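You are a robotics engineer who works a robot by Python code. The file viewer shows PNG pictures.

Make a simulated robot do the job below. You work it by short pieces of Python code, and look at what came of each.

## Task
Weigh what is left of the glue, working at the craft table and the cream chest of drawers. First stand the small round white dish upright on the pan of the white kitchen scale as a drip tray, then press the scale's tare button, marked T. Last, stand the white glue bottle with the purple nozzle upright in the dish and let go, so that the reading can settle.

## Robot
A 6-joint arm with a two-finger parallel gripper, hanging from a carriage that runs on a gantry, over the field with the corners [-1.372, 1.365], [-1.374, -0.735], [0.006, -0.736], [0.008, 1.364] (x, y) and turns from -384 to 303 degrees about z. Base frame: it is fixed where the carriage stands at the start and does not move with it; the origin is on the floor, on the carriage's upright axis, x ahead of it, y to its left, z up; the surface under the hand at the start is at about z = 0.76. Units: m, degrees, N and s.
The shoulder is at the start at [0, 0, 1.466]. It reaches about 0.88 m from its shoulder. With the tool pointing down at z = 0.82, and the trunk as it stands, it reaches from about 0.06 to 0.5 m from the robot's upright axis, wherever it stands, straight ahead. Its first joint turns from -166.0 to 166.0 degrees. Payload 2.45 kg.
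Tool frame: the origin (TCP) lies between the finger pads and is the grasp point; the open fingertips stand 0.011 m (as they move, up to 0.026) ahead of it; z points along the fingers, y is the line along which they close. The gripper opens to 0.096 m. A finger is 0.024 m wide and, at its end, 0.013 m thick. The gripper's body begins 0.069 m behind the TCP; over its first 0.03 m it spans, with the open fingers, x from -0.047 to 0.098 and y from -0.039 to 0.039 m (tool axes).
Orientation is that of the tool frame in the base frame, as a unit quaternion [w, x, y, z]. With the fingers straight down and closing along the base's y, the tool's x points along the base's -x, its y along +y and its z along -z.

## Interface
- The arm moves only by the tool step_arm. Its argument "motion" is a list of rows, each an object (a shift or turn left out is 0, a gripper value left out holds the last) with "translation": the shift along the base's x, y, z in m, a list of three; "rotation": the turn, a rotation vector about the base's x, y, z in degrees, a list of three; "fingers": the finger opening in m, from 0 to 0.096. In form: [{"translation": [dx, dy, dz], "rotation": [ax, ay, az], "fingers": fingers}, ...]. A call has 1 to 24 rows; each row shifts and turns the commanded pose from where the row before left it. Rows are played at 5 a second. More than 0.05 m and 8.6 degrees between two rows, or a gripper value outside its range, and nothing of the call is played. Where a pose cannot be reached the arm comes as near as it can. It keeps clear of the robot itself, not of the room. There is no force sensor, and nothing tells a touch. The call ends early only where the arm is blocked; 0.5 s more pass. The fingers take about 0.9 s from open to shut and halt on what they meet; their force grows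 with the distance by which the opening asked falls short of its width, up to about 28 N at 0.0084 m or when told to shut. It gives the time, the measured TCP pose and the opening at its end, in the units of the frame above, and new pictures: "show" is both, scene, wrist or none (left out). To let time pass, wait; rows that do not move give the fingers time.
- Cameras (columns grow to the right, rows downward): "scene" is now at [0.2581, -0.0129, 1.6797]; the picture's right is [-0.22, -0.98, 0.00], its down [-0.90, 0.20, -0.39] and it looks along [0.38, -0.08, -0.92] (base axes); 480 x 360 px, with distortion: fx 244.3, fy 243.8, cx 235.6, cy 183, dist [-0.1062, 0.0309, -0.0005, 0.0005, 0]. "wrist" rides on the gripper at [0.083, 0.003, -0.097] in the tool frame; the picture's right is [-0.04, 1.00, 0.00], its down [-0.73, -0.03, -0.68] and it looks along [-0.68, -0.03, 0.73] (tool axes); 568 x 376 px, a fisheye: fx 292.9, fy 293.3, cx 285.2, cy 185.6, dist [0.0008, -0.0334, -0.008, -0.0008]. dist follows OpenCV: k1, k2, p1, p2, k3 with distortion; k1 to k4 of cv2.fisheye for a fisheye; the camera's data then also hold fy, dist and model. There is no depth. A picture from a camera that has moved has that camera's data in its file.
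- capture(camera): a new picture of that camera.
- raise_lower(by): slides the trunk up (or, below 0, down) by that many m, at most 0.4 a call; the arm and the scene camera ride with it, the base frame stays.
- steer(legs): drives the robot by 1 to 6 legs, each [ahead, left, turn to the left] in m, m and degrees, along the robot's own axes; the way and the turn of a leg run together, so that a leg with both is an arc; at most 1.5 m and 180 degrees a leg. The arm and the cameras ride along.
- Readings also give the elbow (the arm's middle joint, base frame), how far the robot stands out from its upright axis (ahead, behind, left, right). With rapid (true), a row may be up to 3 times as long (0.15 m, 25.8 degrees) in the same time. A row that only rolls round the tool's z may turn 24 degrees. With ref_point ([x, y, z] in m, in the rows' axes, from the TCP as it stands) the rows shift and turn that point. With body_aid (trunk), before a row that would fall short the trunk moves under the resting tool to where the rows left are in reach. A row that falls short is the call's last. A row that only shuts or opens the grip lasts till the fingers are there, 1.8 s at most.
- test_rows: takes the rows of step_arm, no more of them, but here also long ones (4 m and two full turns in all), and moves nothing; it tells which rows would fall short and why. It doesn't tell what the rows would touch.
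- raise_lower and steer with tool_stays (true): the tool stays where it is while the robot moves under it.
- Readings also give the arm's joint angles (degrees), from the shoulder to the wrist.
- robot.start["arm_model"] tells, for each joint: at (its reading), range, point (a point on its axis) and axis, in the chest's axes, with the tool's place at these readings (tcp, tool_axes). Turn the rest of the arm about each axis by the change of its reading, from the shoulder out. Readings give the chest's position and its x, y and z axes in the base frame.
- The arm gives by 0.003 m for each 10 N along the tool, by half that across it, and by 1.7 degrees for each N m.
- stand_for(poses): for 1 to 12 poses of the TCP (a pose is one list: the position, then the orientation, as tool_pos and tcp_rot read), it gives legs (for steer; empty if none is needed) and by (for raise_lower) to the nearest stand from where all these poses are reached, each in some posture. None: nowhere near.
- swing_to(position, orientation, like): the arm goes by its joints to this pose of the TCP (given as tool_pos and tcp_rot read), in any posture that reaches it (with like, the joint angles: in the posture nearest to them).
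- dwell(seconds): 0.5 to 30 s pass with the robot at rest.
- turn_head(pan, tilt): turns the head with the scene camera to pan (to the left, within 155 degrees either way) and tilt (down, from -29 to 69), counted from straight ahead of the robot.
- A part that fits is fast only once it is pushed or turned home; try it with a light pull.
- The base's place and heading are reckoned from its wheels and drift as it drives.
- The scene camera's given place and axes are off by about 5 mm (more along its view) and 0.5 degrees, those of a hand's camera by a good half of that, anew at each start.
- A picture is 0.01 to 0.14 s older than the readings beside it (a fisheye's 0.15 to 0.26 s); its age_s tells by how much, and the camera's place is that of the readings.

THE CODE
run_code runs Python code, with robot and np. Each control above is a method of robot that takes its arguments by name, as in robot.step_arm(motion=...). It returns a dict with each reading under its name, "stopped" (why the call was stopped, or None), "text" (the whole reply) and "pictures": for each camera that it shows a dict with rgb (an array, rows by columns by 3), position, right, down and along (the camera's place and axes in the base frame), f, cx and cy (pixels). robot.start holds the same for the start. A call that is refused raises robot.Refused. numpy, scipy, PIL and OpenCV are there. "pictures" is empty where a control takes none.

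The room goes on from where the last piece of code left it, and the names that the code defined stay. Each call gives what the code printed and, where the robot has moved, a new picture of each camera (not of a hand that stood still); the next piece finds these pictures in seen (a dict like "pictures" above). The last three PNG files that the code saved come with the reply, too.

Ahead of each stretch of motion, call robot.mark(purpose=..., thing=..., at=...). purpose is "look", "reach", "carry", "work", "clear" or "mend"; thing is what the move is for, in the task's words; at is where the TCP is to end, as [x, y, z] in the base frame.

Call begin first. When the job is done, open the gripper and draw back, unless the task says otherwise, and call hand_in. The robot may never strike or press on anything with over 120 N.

Request:
begin()

```text
The code runs in /workdir/runs/start0.
time_s: 0.0
tool_pos: [0.4386, 0.1286, 0.9892]
tcp_rot: [0.0, 0.001, 1.0, 0.0]
gripper_width: 0.096
joint angles: [-16.3, 20.5, 0.0, 88.2, 0.0, -108.7, 16.3]
elbow: [0.1508, 0.0449, 1.1474]
trunk travel left (down, up): [-0.5, 0.102]
robot x, y, heading: [0.003, 0.0011, -0.2]
stands out: [0.486, 0.094, 0.198, 0.123]
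chest position: [-0.0003, 0.0015, 1.4655]
chest axes: [[1.0, 0.0, 0.0], [0.0, 1.0, 0.0], [0.0, 0.0, 1.0]]
head pan, tilt: [-12.5, 67.1]
at 0 s; pictures: scene, wrist
```

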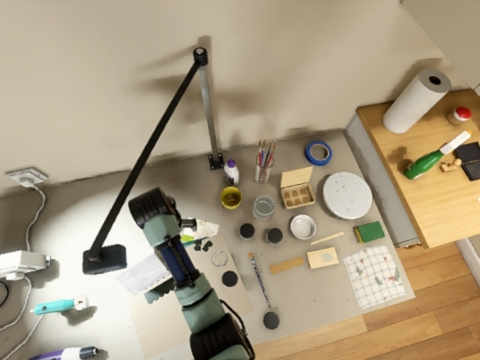

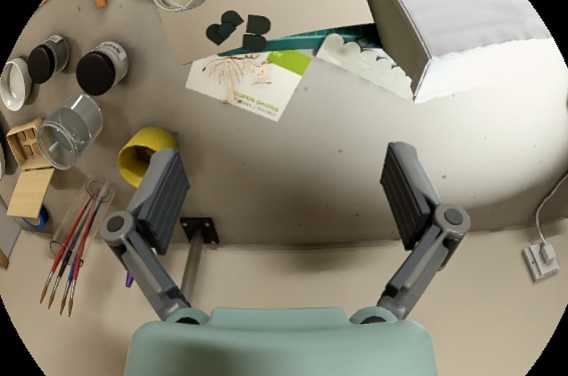

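```python
import cv2, json
from PIL import Image
print(robot.start.keys())
for k,v in robot.start.items():
    if k!='pictures': print(k, v)
for k,v in robot.start['pictures'].items():
    print(k, {a:b for a,b in v.items() if a!='rgb'})
def save(img,name,s=3,box=None):
    if box: img=img[box[1]:box[3],box[0]:box[2]]
    Image.fromarray(cv2.resize(img,None,fx=s,fy=s,interpolation=cv2.INTER_CUBIC)).save(name)
S0=robot.start['pictures']['scene'];W0=robot.start['pictures']['wrist']
save(S0['rgb'],'s0.png',3)
save(W0['rgb'],'w0.png',2.5)
```

```text
dict_keys(['stopped', 'text', 'time_s', 'tool_pos', 'tcp_rot', 'gripper_width', 'joint angles', 'elbow', 'trunk travel left (down, up)', 'robot x, y, heading', 'stands out', 'chest position', 'chest axes', 'head pan, tilt', 'pictures', 'arm_model'])
stopped None
text time_s: 0.0
tool_pos: [0.4386, 0.1286, 0.9892]
tcp_rot: [0.0, 0.001, 1.0, 0.0]
gripper_width: 0.096
joint angles: [-16.3, 20.5, 0.0, 88.2, 0.0, -108.7, 16.3]
elbow: [0.1508, 0.0449, 1.1474]
trunk travel left (down, up): [-0.5, 0.102]
robot x, y, heading: [0.003, 0.0011, -0.2]
stands out: [0.486, 0.094, 0.198, 0.123]
chest position: [-0.0003, 0.0015, 1.4655]
chest axes: [[1.0, 0.0, 0.0], [0.0, 1.0, 0.0], [0.0, 0.0, 1.0]]
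head pan, tilt: [-12.5, 67.1]
time_s 0.0
tool_pos [0.4386, 0.1286, 0.9892]
tcp_rot [0.0, 0.001, 1.0, 0.0]
gripper_width 0.096
joint angles [-16.3, 20.5, 0.0, 88.2, 0.0, -108.7, 16.3]
elbow [0.1508, 0.0449, 1.1474]
trunk travel left (down, up) [-0.5, 0.102]
robot x, y, heading [0.003, 0.0011, -0.2]
stands out [0.486, 0.094, 0.198, 0.123]
chest position [-0.0003, 0.0015, 1.4655]
chest axes [[1.0, 0.0, 0.0], [0.0, 1.0, 0.0], [0.0, 0.0, 1.0]]
head pan, tilt [-12.5, 67.1]
arm_model {'at': [-16.32, 20.49, 0.0, 88.23, 0.0, -108.72, 16.33], 'range': [[-164.0, 164.0], [-66.0, 124.0], [0.0, 0.0], [2.0, 147.0], [-164.0, 164.0], [-115.0, 55.0], [-172.0, 172.0]], 'point': [[0.0, 0.0, 0.1009], [0.0, 0.0, 0.0], [0.0357, 0.0104, -0.0995], [0.1517, 0.0444, -0.3188], [0.2513, 0.0736, -0.3221], [0.4392, 0.1286, -0.2558], [0.4392, 0.1286, -0.3258]], 'axis': [[0.0, 0.0, -1.0], [0.281, -0.9597, 0.0], [0.0, 0.0, 0.0], [0.281, -0.9597, 0.0], [0.9089, 0.2662, 0.3209], [0.281, -0.9597, 0.0], [0.0, 0.0, -1.0]], 'slides': [False, False, False, False, False, False, False], 'tcp': [0.4392, 0.1286, -0.4774], 'tool_axes': [[-1.0, 0.0001, 0.0], [0.0001, 1.0, 0.0], [0.0, 0.0, -1.0]]}
scene {'position': array([ 0.2581, -0.0129,  1.6797]), 'right': array([-0.2173, -0.9761,  0.    ]), 'down': array([-0.899 ,  0.2001, -0.3897]), 'along': array([ 0.3804, -0.0847, -0.921 ]), 'f': 244.3, 'cx': 235.6, 'cy': 183.0, 'fy': 243.8, 'dist': array([-0.1062,  0.0309, -0.0005,  0.0005,  0.    ]), 'model': 'radial', 'age_s': 0.083}
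wrist {'position': array([0.3563, 0.1313, 1.0859]), 'right': array([4.030e-02, 9.992e-01, 2.000e-04]), 'down': array([ 0.7333, -0.0297,  0.6792]), 'along': array([ 0.6787, -0.0274, -0.734 ]), 'f': 292.9, 'cx': 285.2, 'cy': 185.6, 'fy': 293.3, 'dist': array([ 0.0008, -0.0334, -0.008 , -0.0008]), 'model': 'fisheye', 'age_s': 0.188}
at 0 s; pictures: s0.png, w0.png
```

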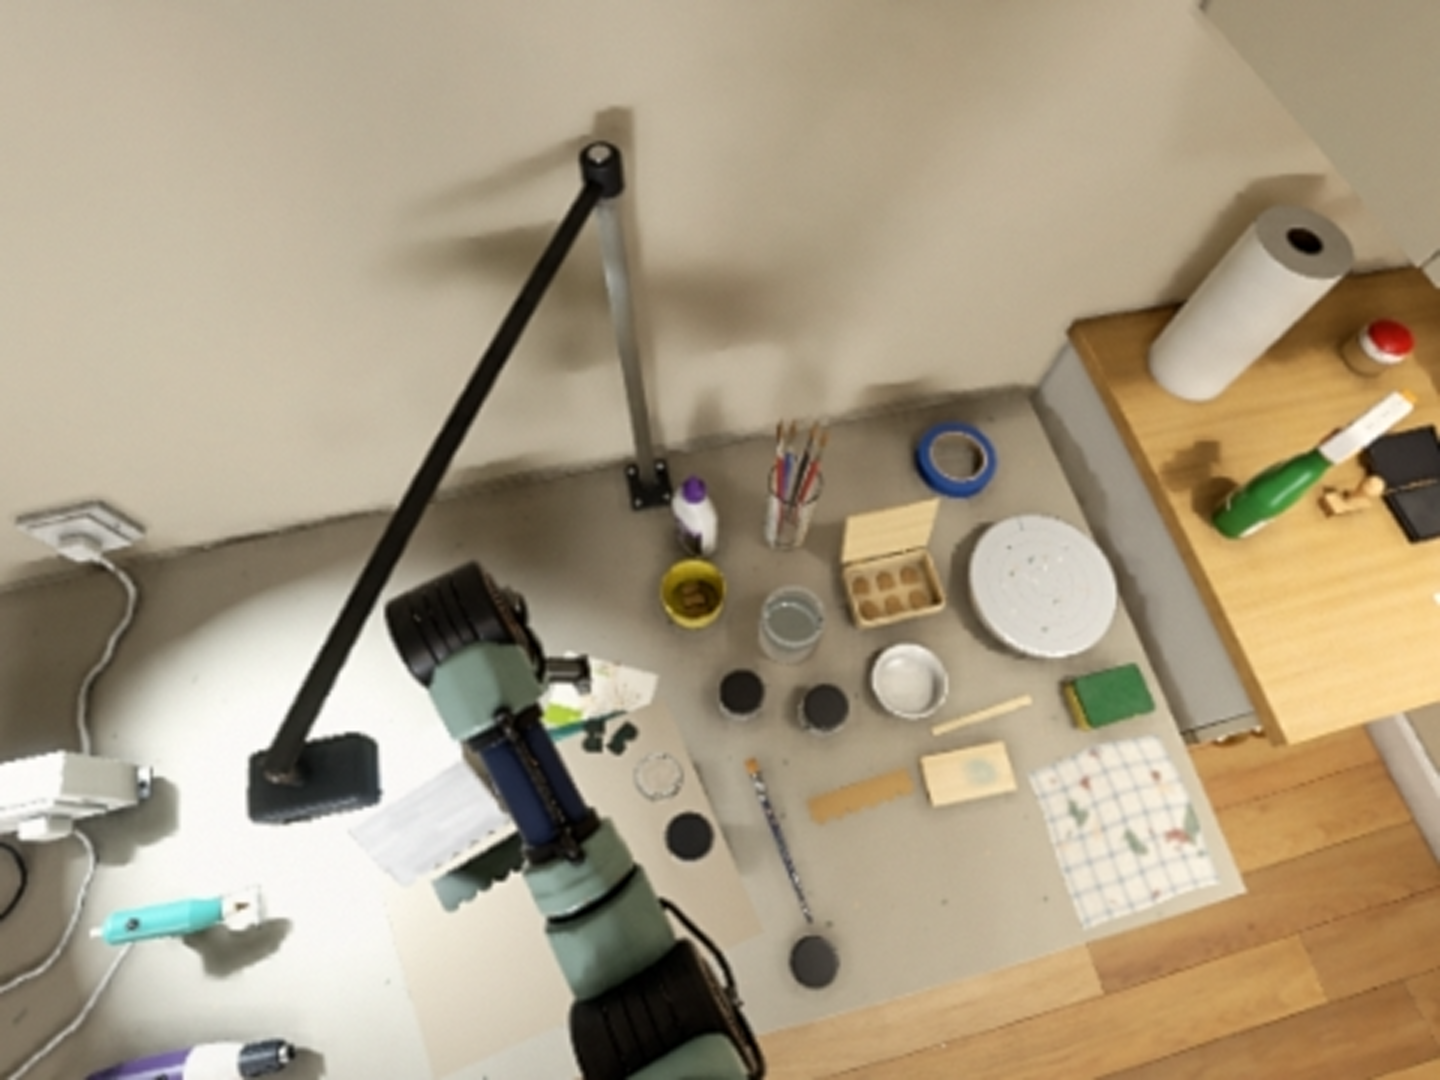

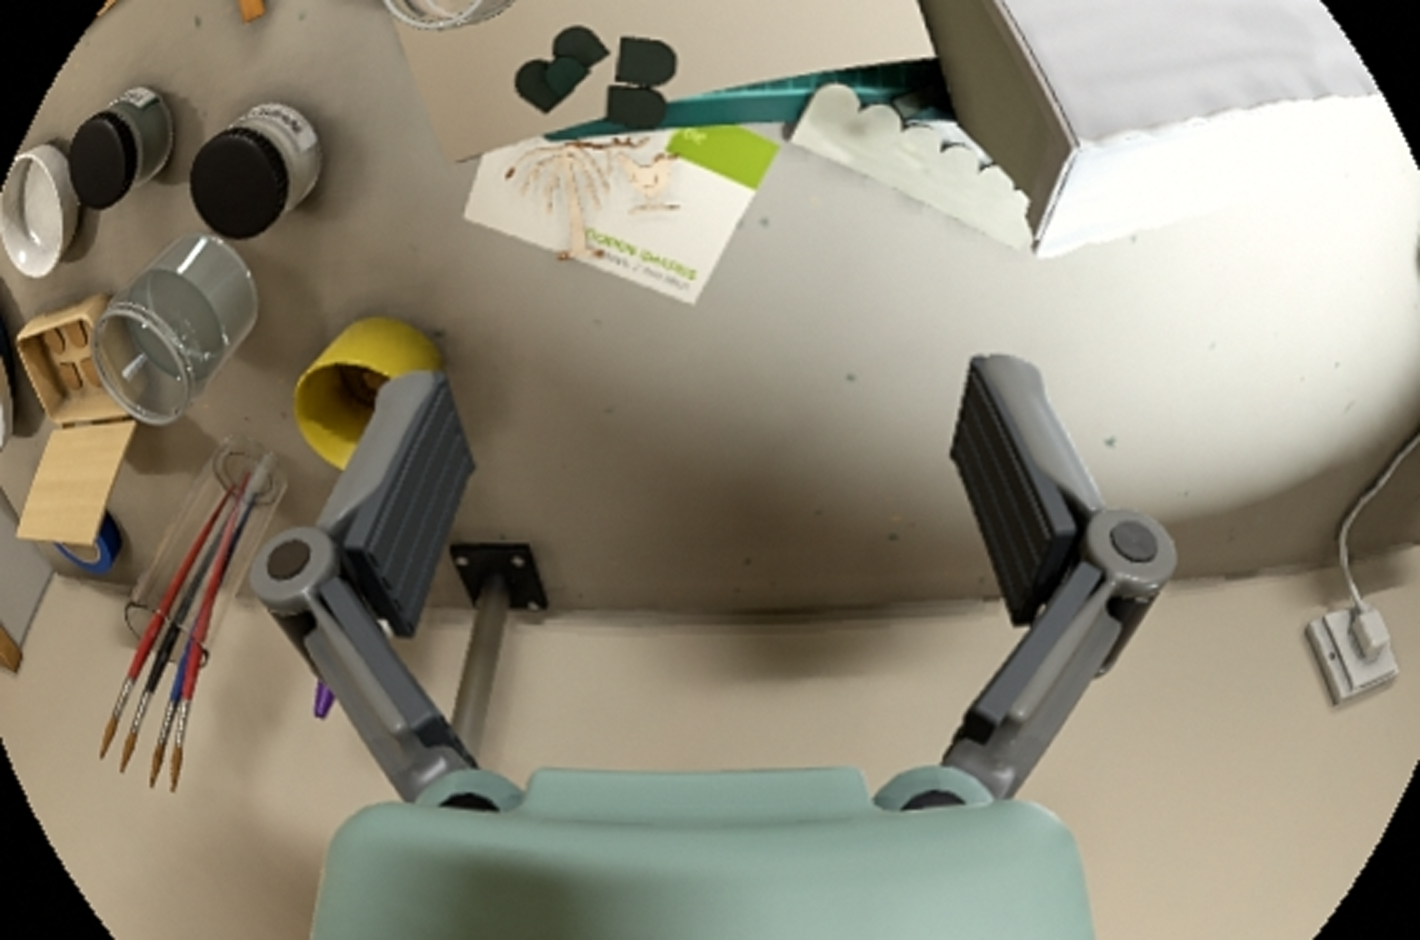

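```python
robot.mark(purpose="look", thing="white kitchen scale on the cream chest of drawers", at=[0.4386,0.1286,0.9892])
r=robot.turn_head(pan=90,tilt=42)
print(r['text'])
S1=r['pictures']['scene']
save(S1['rgb'],'s1.png',3)
print({a:b for a,b in S1.items() if a!='rgb'})
```

```text
time_s: 2.2
tool_pos: [0.4386, 0.1286, 0.9892]
tcp_rot: [0.0, 0.001, 1.0, 0.0]
gripper_width: 0.096
joint angles: [-16.3, 20.5, 0.0, 88.2, 0.0, -108.7, 16.3]
elbow: [0.1508, 0.0449, 1.1474]
trunk travel left (down, up): [-0.5, 0.102]
robot x, y, heading: [0.003, 0.0011, -0.2]
stands out: [0.486, 0.094, 0.198, 0.094]
chest position: [-0.0003, 0.0015, 1.4655]
chest axes: [[1.0, 0.0, 0.0], [0.0, 1.0, 0.0], [0.0, 0.0, 1.0]]
head pan, tilt: [89.9, 42.0]
{'position': array([0.2002, 0.0863, 1.7121]), 'right': array([ 1.    , -0.0015,  0.    ]), 'down': array([-0.001 , -0.6691, -0.7432]), 'along': array([ 0.0011,  0.7432, -0.6691]), 'f': 244.3, 'cx': 235.6, 'cy': 183.0, 'fy': 243.8, 'dist': array([-0.1062,  0.0309, -0.0005,  0.0005,  0.    ]), 'model': 'radial', 'age_s': 0.07}
at 2 s; pictures: scene, wrist, s1.png
```

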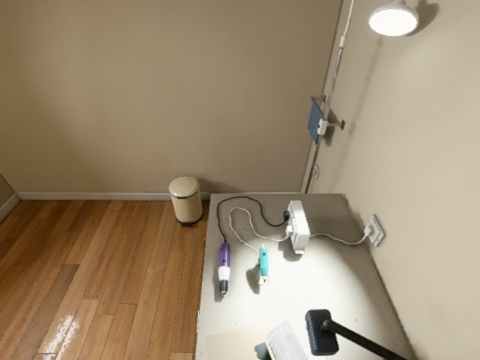

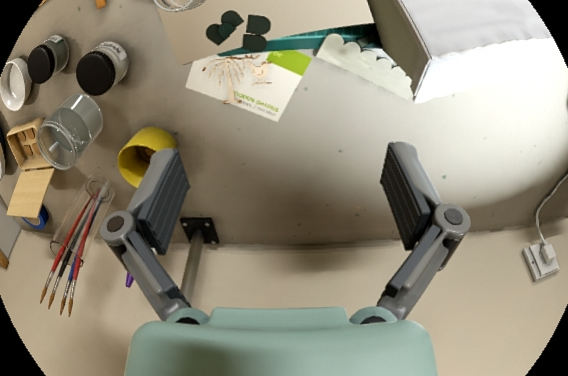

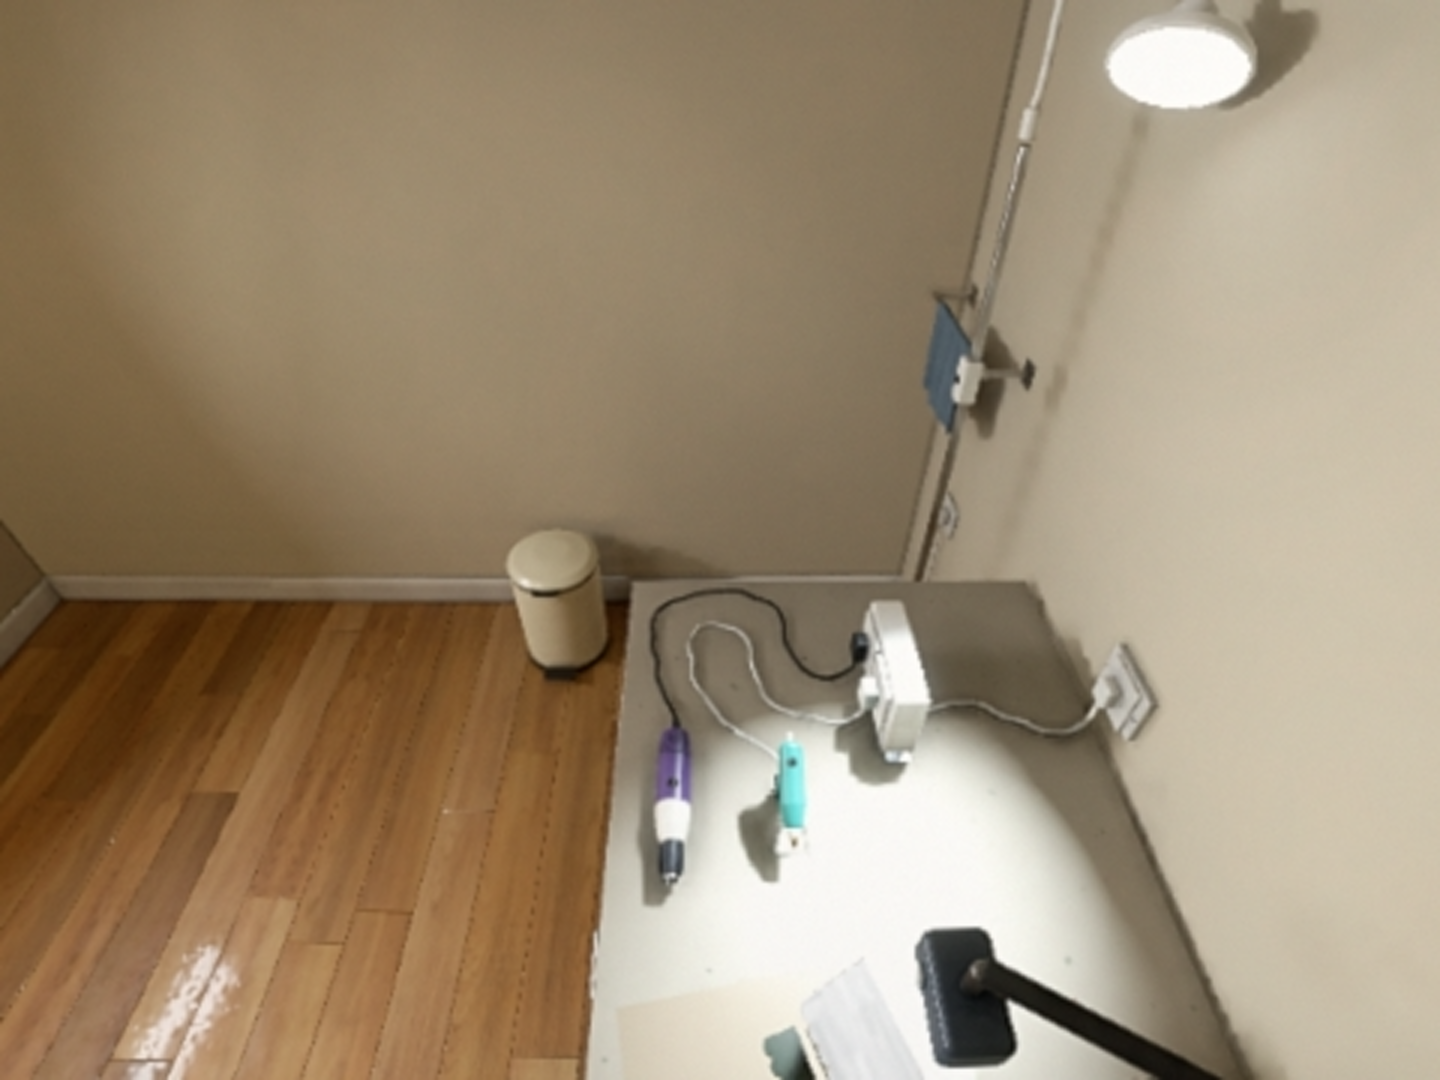

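```python
r=robot.turn_head(pan=-100,tilt=42)
S2=r['pictures']['scene']
save(S2['rgb'],'s2.png',3)
print({a:b for a,b in S2.items() if a!='rgb'})
```

```text
{'position': array([ 0.1849, -0.0849,  1.7121]), 'right': array([-0.9845,  0.1752,  0.    ]), 'down': array([ 0.1172,  0.6586, -0.7433]), 'along': array([-0.1302, -0.7319, -0.6689]), 'f': 244.3, 'cx': 235.6, 'cy': 183.0, 'fy': 243.8, 'dist': array([-0.1062,  0.0309, -0.0005,  0.0005,  0.    ]), 'model': 'radial', 'age_s': 0.076}
at 5 s; pictures: scene, wrist, s2.png
```

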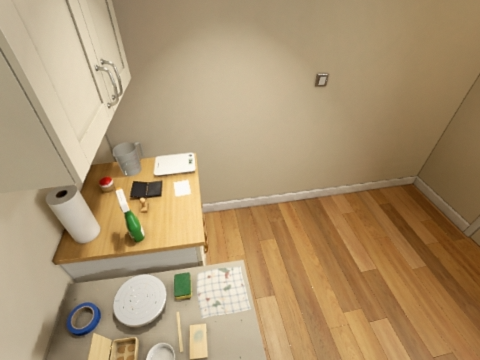

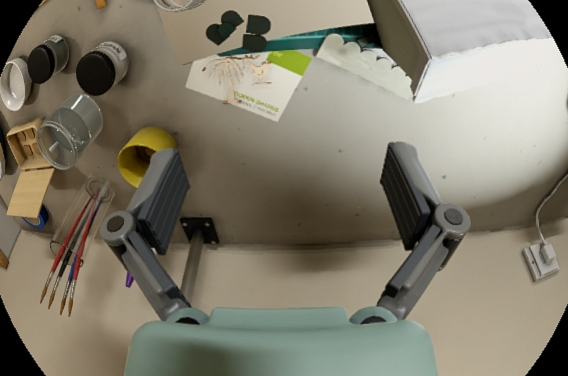

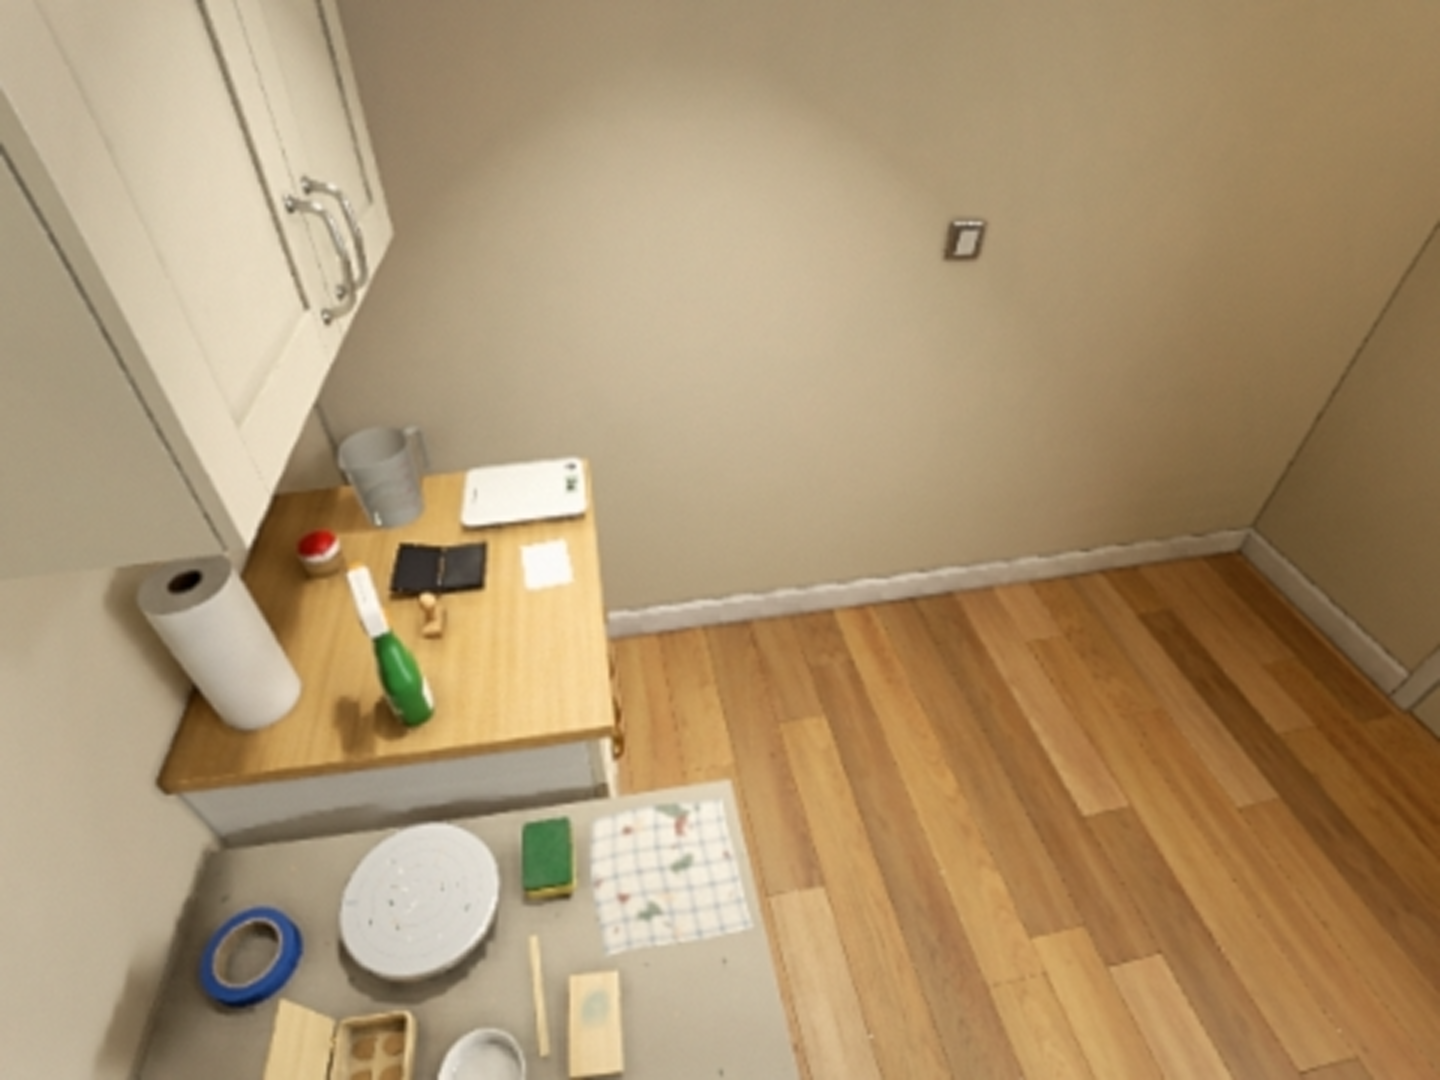

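```python
from scipy.spatial.transform import Rotation as Rot
def KD(P):
    return np.array([[P['f'],0,P['cx']],[0,P.get('fy',P['f']),P['cy']],[0,0,1.]]), np.array(P['dist'],float)
def Rm(P): return np.array([P['right'],P['down'],P['along']],float).T
def ray(P,u,v):
    K,D=KD(P); pt=np.array([[[u,v]]],float)
    if P['model']=='fisheye':
        x,y=(u-K[0,2])/K[0,0],(v-K[1,2])/K[1,1]; td=np.hypot(x,y); t=td
        for _ in range(30):
            f=t*(1+D[0]*t**2+D[1]*t**4+D[2]*t**6+D[3]*t**8)-td
            df=1+3*D[0]*t**2+5*D[1]*t**4+7*D[2]*t**6+9*D[3]*t**8
            t-=f/df
        c=np.array([np.sin(t)*x/max(td,1e-9),np.sin(t)*y/max(td,1e-9),np.cos(t)])
    else:
        n=cv2.undistortPointsIter(pt,K,D,None,None,(3,100,1e-9))[0,0]; c=np.array([n[0],n[1],1.])
    d=Rm(P)@c
    return np.array(P['position'],float), d/np.linalg.norm(d)
def onz(P,u,v,z):
    o,d=ray(P,u,v); return o+d*(z-o[2])/d[2]
def proj(P,X):
    X=np.atleast_2d(np.array(X,float)); c=(X-P['position'])@Rm(P); K,D=KD(P)
    if P['model']=='fisheye':
        rr=np.hypot(c[:,0],c[:,1]); t=np.arctan2(rr,c[:,2]); td=t*(1+D[0]*t**2+D[1]*t**4+D[2]*t**6+D[3]*t**8)
        return np.c_[K[0,2]+K[0,0]*td*c[:,0]/rr,K[1,2]+K[1,1]*td*c[:,1]/rr]
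    return cv2.projectPoints(c,np.zeros(3),np.zeros(3),K,D)[0][:,0]
def tri(*obs):
    A=np.zeros((3,3));b=np.zeros(3);L=[]
    for P,u,v in obs:
        o,d=ray(P,u,v);M=np.eye(3)-np.outer(d,d);A+=M;b+=M@o;L.append((o,M))
    X=np.linalg.solve(A,b)
    return X.round(4),[round(float(np.linalg.norm(M@(X-o))),4) for o,M in L]
def up(u,v,s=3,box=(0,0)): return ((u+.5)/s-.5+box[0],(v+.5)/s-.5+box[1])
np.set_printoptions(precision=4,suppress=True)
print('nozzle',tri((S0,*up(694,485)),(W0,*up(321,716,2.5))))
print('dish rim',tri((S0,*up(909,680)),(W0,*up(32,210,2.5))))
print('jar1 lid',tri((S0,*up(741,691)),(W0,*up(232,183,2.5))))
print('jar2 lid',tri((S0,*up(825,706)),(W0,*up(98,160,2.5))))
print('glass',tri((S0,*up(792,617)),(W0,*up(142,362,2.5))))
print('lamp foot',tri((S0,*up(637,503)),(W0,*up(523,560,2.5))))
print('chest corner',tri((S0,*up(1070,332)),(S2,*up(160,783))))
print('chest corner front',tri((S0,*up(1288,744)),(S2,*up(612,727))))
print('table corner front',tri((S0,*up(1245,892)),(S2,*up(731,781))))
print('roll top',tri((S0,*up(1304,241)),(S2,*up(186,581))))
print('spray tip',tri((S0,*up(1410,396)),(S2,*up(355,568))))
print('cupboard corner',tri((S0,*up(1420,262)),(S2,*up(240,566))))
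for z in (0.85,0.9,0.95):
    print(z,[onz(S2,*up(*p),z) for p in [(160,783),(612,727),(588,460),(463,527),(586,513),(582,460),(468,468)]])
print('table',[onz(S0,*up(*p),0.76) for p in [(1245,892),(1033,388),(600,467),(700,545)]])
print('lamp',tri((S0,*up(283,775)),(S1,*up(980,975))))
save(S0['rgb'],'a.png',8,(190,130,340,260))
save(S2['rgb'],'b.png',10,(100,130,220,220))
```

```text
nozzle (array([ 0.6489, -0.0798,  0.9407]), [0.0045, 0.0045])
dish rim (array([ 0.4016, -0.3027,  0.781 ]), [0.0002, 0.0002])
jar1 lid (array([ 0.4306, -0.0921,  0.8063]), [0.0003, 0.0003])
jar2 lid (array([ 0.3912, -0.1863,  0.8038]), [0.0005, 0.0005])
glass (array([ 0.4992, -0.1696,  0.839 ]), [0.0014, 0.0014])
lamp foot (array([ 0.7227, -0.0142,  0.7765]), [0.0023, 0.0023])
chest corner (array([ 0.8259, -0.6819,  0.8553]), [0.0052, 0.0052])
chest corner front (array([ 0.213 , -0.6441,  0.9144]), [0.0022, 0.0022])
table corner front (array([ 0.0575, -0.626 ,  0.7656]), [0.0031, 0.0031])
roll top (array([ 0.7203, -0.8108,  1.1027]), [0.0021, 0.0021])
spray tip (array([ 0.4949, -0.7736,  1.1243]), [0.0032, 0.0032])
cupboard corner (array([ 0.4945, -0.5616,  1.3284]), [0.0112, 0.0112])
0.85 [array([ 0.8356, -0.6903,  0.85  ]), array([ 0.2135, -0.6874,  0.85  ]), array([ 0.2103, -1.3429,  0.85  ]), array([ 0.4508, -1.1698,  0.85  ]), array([ 0.2232, -1.1701,  0.85  ]), array([ 0.2224, -1.3452,  0.85  ]), array([ 0.4546, -1.3603,  0.85  ])]
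0.9 [array([ 0.7979, -0.6552,  0.9   ]), array([ 0.2118, -0.6524,  0.9   ]), array([ 0.2088, -1.27  ,  0.9   ]), array([ 0.4354, -1.1069,  0.9   ]), array([ 0.221 , -1.1072,  0.9   ]), array([ 0.2203, -1.2721,  0.9   ]), array([ 0.4389, -1.2863,  0.9   ])]
0.95 [array([ 0.7601, -0.62  ,  0.95  ]), array([ 0.2102, -0.6175,  0.95  ]), array([ 0.2073, -1.197 ,  0.95  ]), array([ 0.4199, -1.044 ,  0.95  ]), array([ 0.2187, -1.0442,  0.95  ]), array([ 0.2181, -1.199 ,  0.95  ]), array([ 0.4233, -1.2123,  0.95  ])]
table [array([ 0.0585, -0.6321,  0.76  ]), array([ 0.7945, -0.6471,  0.76  ]), array([0.7983, 0.0255, 0.76  ]), array([ 0.6475, -0.0887,  0.76  ])]
lamp (array([0.3505, 0.2163, 1.2662]), [0.0049, 0.0049])
at 5 s; pictures: a.png, b.png
```

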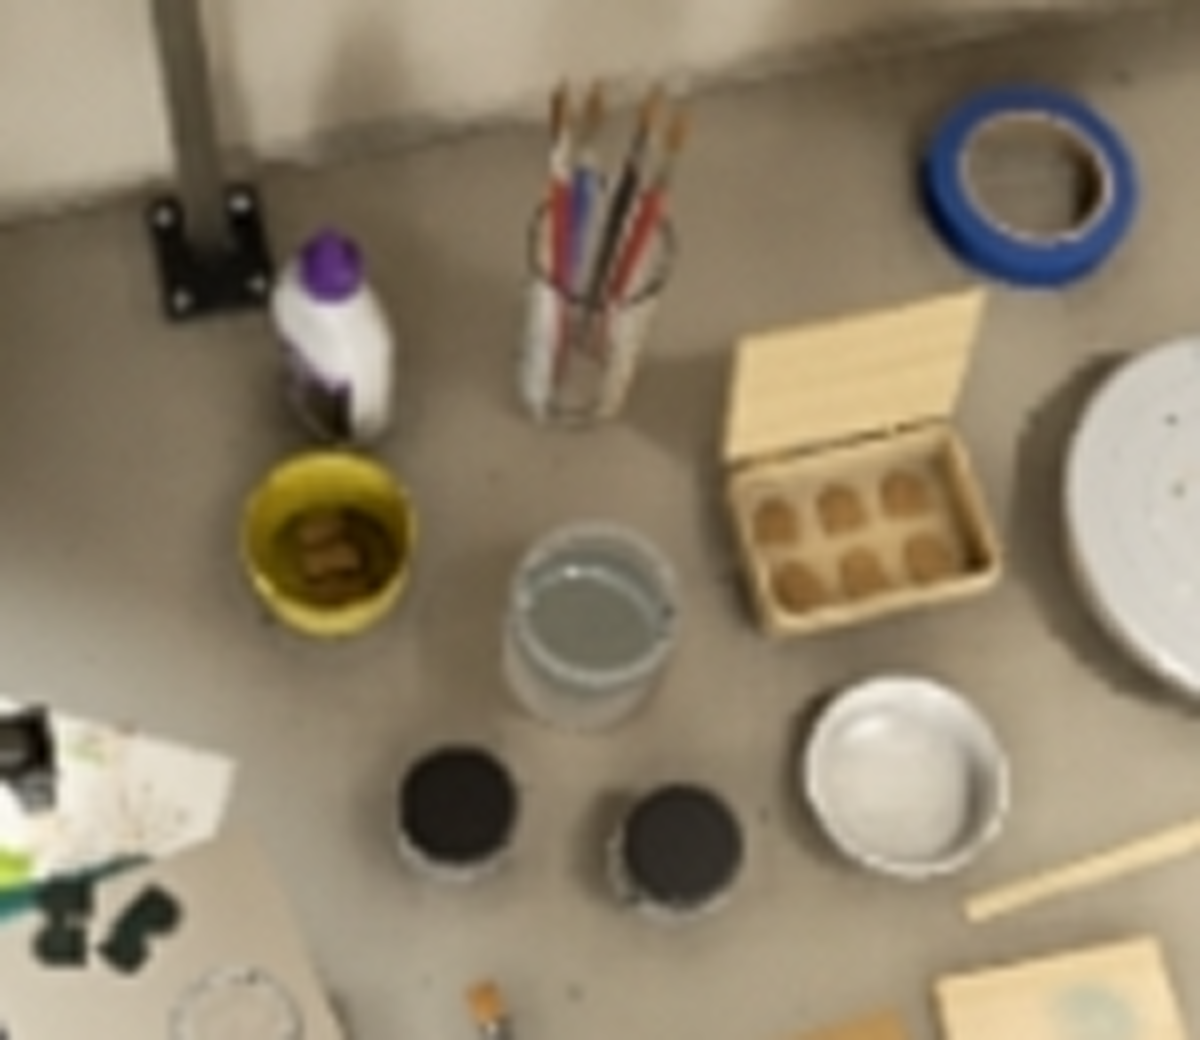

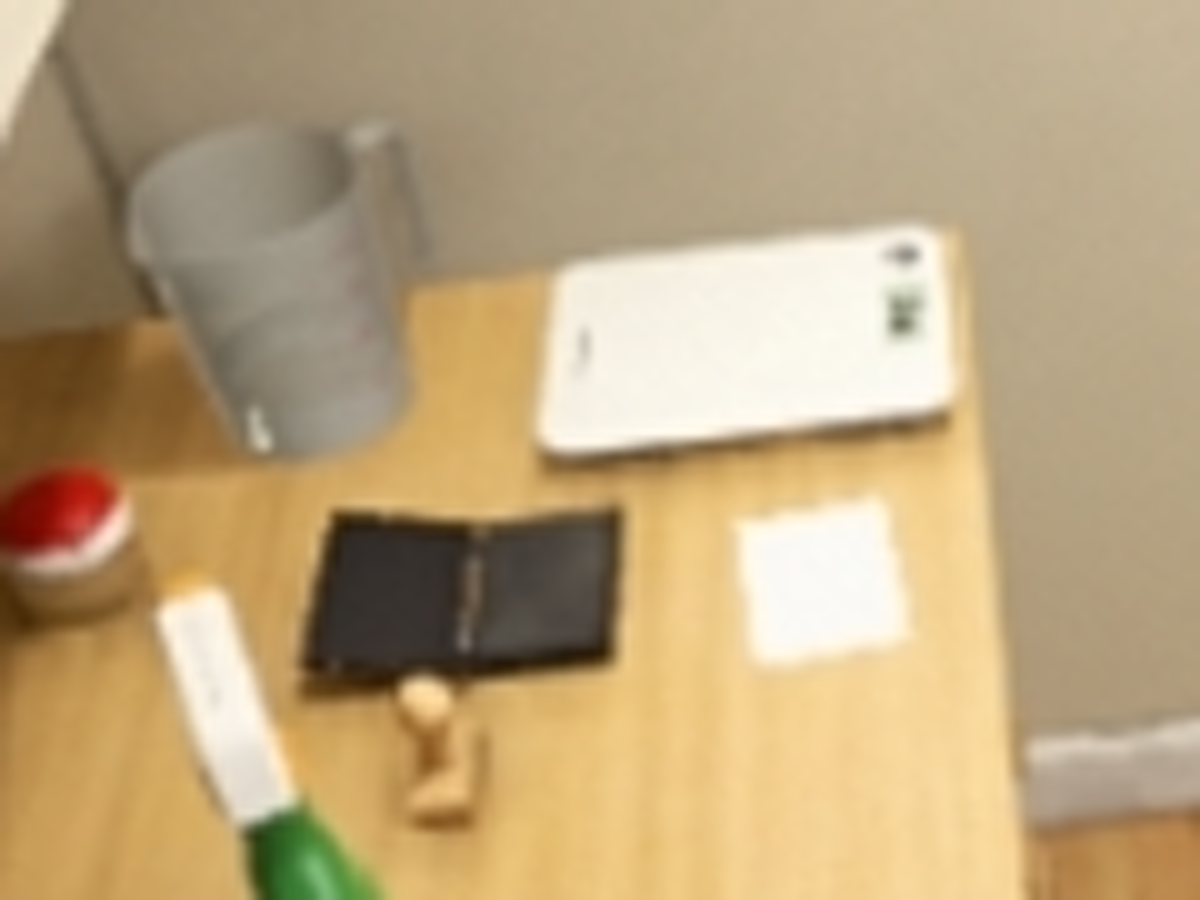

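```python
save(S0['rgb'],'a.png',10,(70,225,140,285))
save(S1['rgb'],'b.png',10,(295,300,365,360))
save(W0['rgb'],'c.png',8,(0,20,140,160))
for p in [(600,160),(600,185),(500,370),(400,550),(290,760)]:
    print([onz(S0,*up(*p),z) for z in (1.15,1.2,1.25,1.3)])
for p in [(990,975),(1100,1020),(1210,1075)]:
    print([onz(S1,*up(*p),z) for z in (1.15,1.2,1.25,1.3)])
```

```text
[array([ 0.9387, -0.0477,  1.15  ]), array([ 0.8744, -0.0444,  1.2   ]), array([ 0.8102, -0.0411,  1.25  ]), array([ 0.746 , -0.0379,  1.3   ])]
[array([ 0.9005, -0.042 ,  1.15  ]), array([ 0.8399, -0.0392,  1.2   ]), array([ 0.7792, -0.0365,  1.25  ]), array([ 0.7186, -0.0337,  1.3   ])]
[array([0.6873, 0.0812, 1.15  ]), array([0.6468, 0.0723, 1.2   ]), array([0.6063, 0.0634, 1.25  ]), array([0.5658, 0.0545, 1.3   ])]
[array([0.5303, 0.1787, 1.15  ]), array([0.5046, 0.1607, 1.2   ]), array([0.4789, 0.1426, 1.25  ]), array([0.4532, 0.1245, 1.3   ])]
[array([0.3806, 0.2711, 1.15  ]), array([0.3691, 0.2442, 1.2   ]), array([0.3575, 0.2174, 1.25  ]), array([0.3459, 0.1906, 1.3   ])]
[array([0.4028, 0.2534, 1.15  ]), array([0.3848, 0.2385, 1.2   ]), array([0.3668, 0.2237, 1.25  ]), array([0.3487, 0.2088, 1.3   ])]
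[array([0.4728, 0.2206, 1.15  ]), array([0.4486, 0.2087, 1.2   ]), array([0.4243, 0.1967, 1.25  ]), array([0.4001, 0.1848, 1.3   ])]
[array([0.5355, 0.1845, 1.15  ]), array([0.5057, 0.1758, 1.2   ]), array([0.4759, 0.167 , 1.25  ]), array([0.446 , 0.1583, 1.3   ])]
at 5 s; pictures: a.png, b.png, c.png
```

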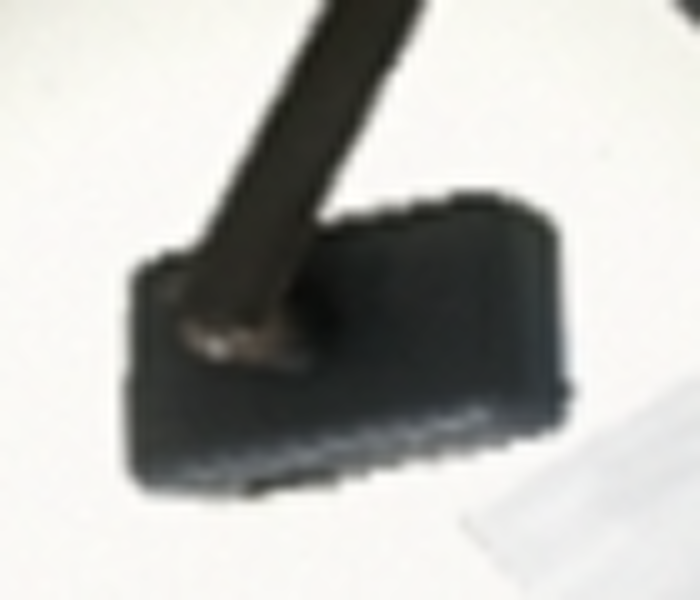

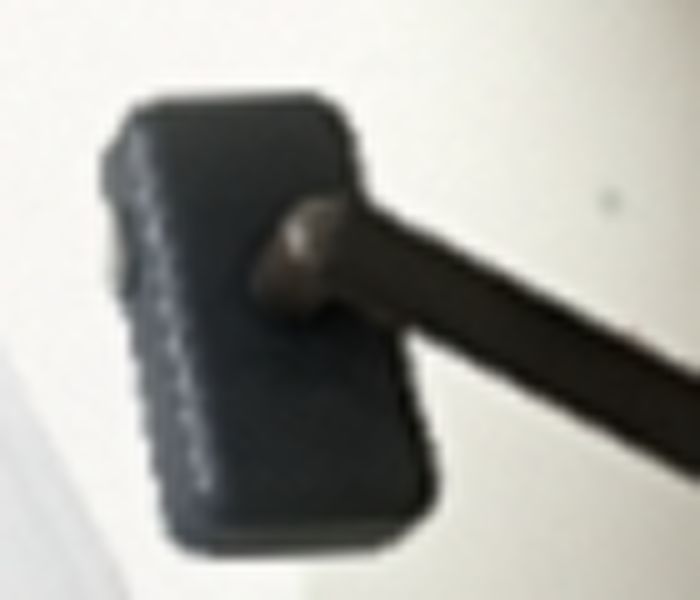

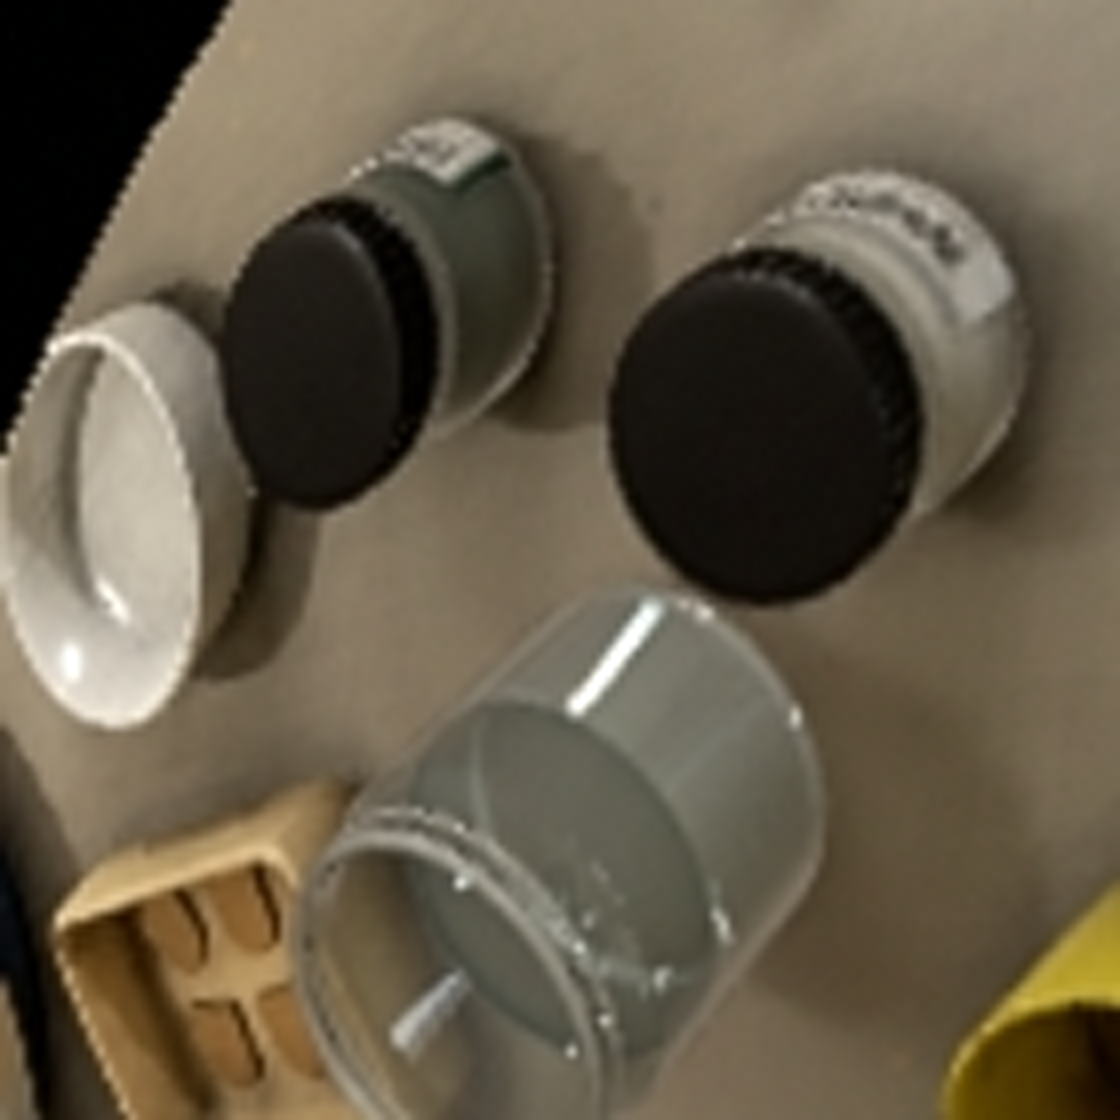

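```python
from scipy.optimize import least_squares
for a,b in [((135,270),(345,100)),((550,215),(435,510)),((560,425),(215,530)),((140,485),(140,100))]:
    print(tri((S0,*up(*a,10,(70,225))),(S1,*up(*b,10,(295,300)))))
def fitcircle(obs,x0,fixz=None):
    def res(p):
        z=p[3] if fixz is None else fixz
        out=[]
        for P,pts in obs:
            for u,v in pts:
                X=onz(P,u,v,z); out.append(np.hypot(X[0]-p[0],X[1]-p[1])-p[2])
        return np.array(out)
    s=least_squares(res,x0); return s.x, np.abs(s.fun).max()
w=[up(*p,8,(0,20)) for p in [(80,332),(130,365),(170,430),(195,510),(203,600),(190,680),(150,722),(120,730),(70,710),(30,640),(8,560)]]
s=[up(*p,8,(190,130)) for p in [(903,676),(1005,775),(912,876),(806,775),(835,703),(975,705),(980,848),(835,845)]]
print(fitcircle([(W0,w),(S0,s)],[0.4,-0.3,0.045,0.78]))
for z in (0.78,0.79,0.80): print(z,fitcircle([(W0,w)],[0.4,-0.3,0.045,0.78],z),fitcircle([(S0,s)],[0.4,-0.3,0.045,0.78],z))
AM=robot.start['arm_model']
def fk(q):
    R=np.eye(3);t=np.zeros(3);pts=[]
    for i in range(7):
        p=np.array(AM['point'][i]);a=np.array(AM['axis'][i])
        pts.append(R@p+t)
        if np.linalg.norm(a)<.5: continue
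        Ri=Rot.from_rotvec(a/np.linalg.norm(a)*np.radians(q[i]-AM['at'][i])).as_matrix()
        t=t+R@(p-Ri@p);R=R@Ri
    return R@np.array(AM['tcp'])+t, R@np.array(AM['tool_axes']).T, np.array(pts)
def ik(pos,Rt,chest,head=0,q0=None):
    Rc=Rot.from_euler('z',head,degrees=True).as_matrix()
    idx=[0,1,3,4,5,6];q0=np.array(AM['at'] if q0 is None else q0,float)
    def full(x):
        q=np.zeros(7);q[idx]=x;return q
    def res(x):
        p,R,_=fk(full(x))
        return np.r_[(Rc@p+chest-pos)*100,Rot.from_matrix(Rc@R@Rt.T).as_rotvec()*20]
    rg=np.array(AM['range'])[idx]
    s=least_squares(res,np.clip(q0[idx],rg[:,0]+.1,rg[:,1]-.1),bounds=(rg[:,0],rg[:,1]))
    q=full(s.x);return q.round(1),round(float(np.linalg.norm(s.fun)),3),(fk(q)[2]@Rc.T+chest)[[3,5]].round(3)
def q2R(q): return Rot.from_quat([q[1],q[2],q[3],q[0]]).as_matrix()
def R2q(R):
    q=Rot.from_matrix(R).as_quat();return [q[3],q[0],q[1],q[2]]
RD=np.diag([-1.,1,-1])
def ori(yaw=0,pitch=0,roll=0):
    # pitch>0: fingers lean forward (+x at yaw 0); roll about the forward axis
    return Rot.from_euler('ZYX',[yaw,-pitch,roll],degrees=True).as_matrix()@RD
for h in (1.4655,1.40,1.35,1.3):
    print(h,'dish',ik(np.array([0.40,-0.30,0.775]),ori(0),np.array([0,-0.4,h])))
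    print(h,'scale',ik(np.array([0.34,-1.17,0.935]),ori(-50),np.array([0,-0.735,h])))
    print(h,'button',ik(np.array([0.24,-1.24,0.935]),ori(-60),np.array([0,-0.735,h])))
    print(h,'bottle',ik(np.array([0.645,-0.085,0.86]),ori(30,30),np.array([0,-0.2,h])))
```

```text
(array([0.3713, 0.2506, 1.2409]), [0.0047, 0.0047])
(array([0.3745, 0.1842, 1.2181]), [0.0082, 0.0082])
(array([0.3334, 0.1816, 1.2247]), [0.0074, 0.0074])
(array([0.334 , 0.2539, 1.2346]), [0.0051, 0.0051])
(array([ 0.4023, -0.3013,  0.0466,  0.7878]), np.float64(0.003447007183264586))
0.78 (array([ 0.4058, -0.3121,  0.0466,  0.78  ]), np.float64(0.0030510209806953043)) (array([ 0.4016, -0.3037,  0.0479,  0.78  ]), np.float64(0.0015890284825700249))
0.79 (array([ 0.4041, -0.2976,  0.0451,  0.78  ]), np.float64(0.002951387624775724)) (array([ 0.4   , -0.3005,  0.0474,  0.78  ]), np.float64(0.0015713556121597846))
0.8 (array([ 0.4025, -0.2831,  0.0435,  0.78  ]), np.float64(0.002851467303103518)) (array([ 0.3985, -0.2973,  0.0468,  0.78  ]), np.float64(0.0015536897024707036))
1.4655 dish (array([-14. ,  17.5,   0. ,  51.6,  -0. , -69.1,  14. ]), 0.0, array([[ 0.137, -0.366,  1.139],
       [ 0.4  , -0.3  ,  0.997]]))
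1.4655 scale (array([ 52. ,  39.1,   0. ,  47.1,  -0. , -86.1,  -2. ]), 0.0, array([[ 0.155, -0.933,  1.214],
       [ 0.34 , -1.17 ,  1.157]]))
1.4655 button (array([ 64.6,  41.1,   0. ,  43.2,  -0. , -84.3,  -4.6]), 0.0, array([[ 0.112, -0.97 ,  1.223],
       [ 0.24 , -1.24 ,  1.157]]))
1.4655 bottle (array([ -6.7,  46.5,   0. ,  12.7,  20.7, -30.2, -38. ]), 2.523, array([[ 0.28 , -0.167,  1.248],
       [ 0.521, -0.139,  1.062]]))
1.4 dish (array([-14. ,  12.7,   0. ,  71.7,  -0. , -84.4,  14. ]), 0.0, array([[ 0.11 , -0.373,  1.063],
       [ 0.4  , -0.3  ,  0.997]]))
1.4 scale (array([ 52. ,  37.9,   0. ,  61.4,   0. , -99.4,  -2. ]), 0.0, array([[ 0.152, -0.929,  1.143],
       [ 0.34 , -1.17 ,  1.157]]))
1.4 button (array([ 64.6,  39.5,   0. ,  58.7,  -0. , -98.1,  -4.6]), 0.0, array([[ 0.109, -0.964,  1.15 ],
       [ 0.24 , -1.24 ,  1.157]]))
1.4 bottle (array([ -6.2,  43.1,   0. ,  31.9,  15.7, -48.2, -31.5]), 0.0, array([[ 0.267, -0.171,  1.166],
       [ 0.549, -0.14 ,  1.052]]))
1.35 dish (array([-14. ,  11.5,   0. ,  82.7,  -0. , -94.2,  14. ]), 0.0, array([[ 0.103, -0.374,  1.01 ],
       [ 0.4  , -0.3  ,  0.997]]))
1.35 scale (array([  52. ,   39.1,    0. ,   68.7,   -0. , -107.8,   -2. ]), 0.0, array([[ 0.155, -0.933,  1.098],
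       [ 0.34 , -1.17 ,  1.157]]))
1.35 button (array([  64.6,   40.5,    0. ,   66.2,   -0. , -106.7,   -4.6]), 0.0, array([[ 0.111, -0.968,  1.104],
       [ 0.24 , -1.24 ,  1.157]]))
1.35 bottle (array([ -6.2,  38.6,   0. ,  49.9,  13.3, -61.4, -27.4]), 0.0, array([[ 0.248, -0.173,  1.096],
       [ 0.549, -0.14 ,  1.052]]))
1.3 dish (array([ -14. ,   11.8,    0. ,   91.7,   -0. , -103.5,   14. ]), 0.0, array([[ 0.105, -0.374,  0.961],
       [ 0.4  , -0.3  ,  0.997]]))
1.3 scale (array([  52. ,   41.5,    0. ,   73.7,   -0. , -115. ,   -2. ]), 0.17, array([[ 0.161, -0.941,  1.059],
       [ 0.34 , -1.17 ,  1.156]]))
1.3 button (array([  64.6,   42.8,    0. ,   71.5,   -0. , -114.3,   -4.6]), 0.0, array([[ 0.115, -0.976,  1.065],
       [ 0.24 , -1.24 ,  1.157]]))
1.3 bottle (array([ -6.2,  37.9,   0. ,  60.6,  12.3, -71.1, -25. ]), 0.0, array([[ 0.245, -0.173,  1.043],
       [ 0.549, -0.14 ,  1.052]]))
at 5 s; pictures: none, as the robot has not moved
```

```python
robot.mark(purpose="reach", thing="small round white dish", at=[0.402,-0.345,0.775])
r=robot.steer(legs=[[0,-0.45,0]])
print(r['text'])
S3=r['pictures']['scene']
W3=robot.capture(camera='wrist')['pictures']['wrist']
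save(S3['rgb'],'a.png',3)
save(W3['rgb'],'b.png',2.5)
```

```text
time_s: 8.3
tool_pos: [0.4384, -0.3274, 0.9884]
tcp_rot: [0.0, -0.002, 1.0, 0.0]
gripper_width: 0.096
joint angles: [-16.3, 20.5, 0.0, 88.2, 0.0, -108.7, 16.3]
elbow: [0.1537, -0.4121, 1.1496]
trunk travel left (down, up): [-0.5, 0.102]
robot x, y, heading: [0.0037, -0.457, 0.1]
stands out: [0.486, 0.094, 0.198, 0.11]
chest position: [0.0011, -0.4567, 1.4659]
chest axes: [[1.0, 0.0028, 0.0], [-0.0028, 1.0, 0.0], [0.0, 0.0, 1.0]]
head pan, tilt: [-100.1, 42.0]
at 8 s; pictures: scene, wrist, a.png, b.png
```

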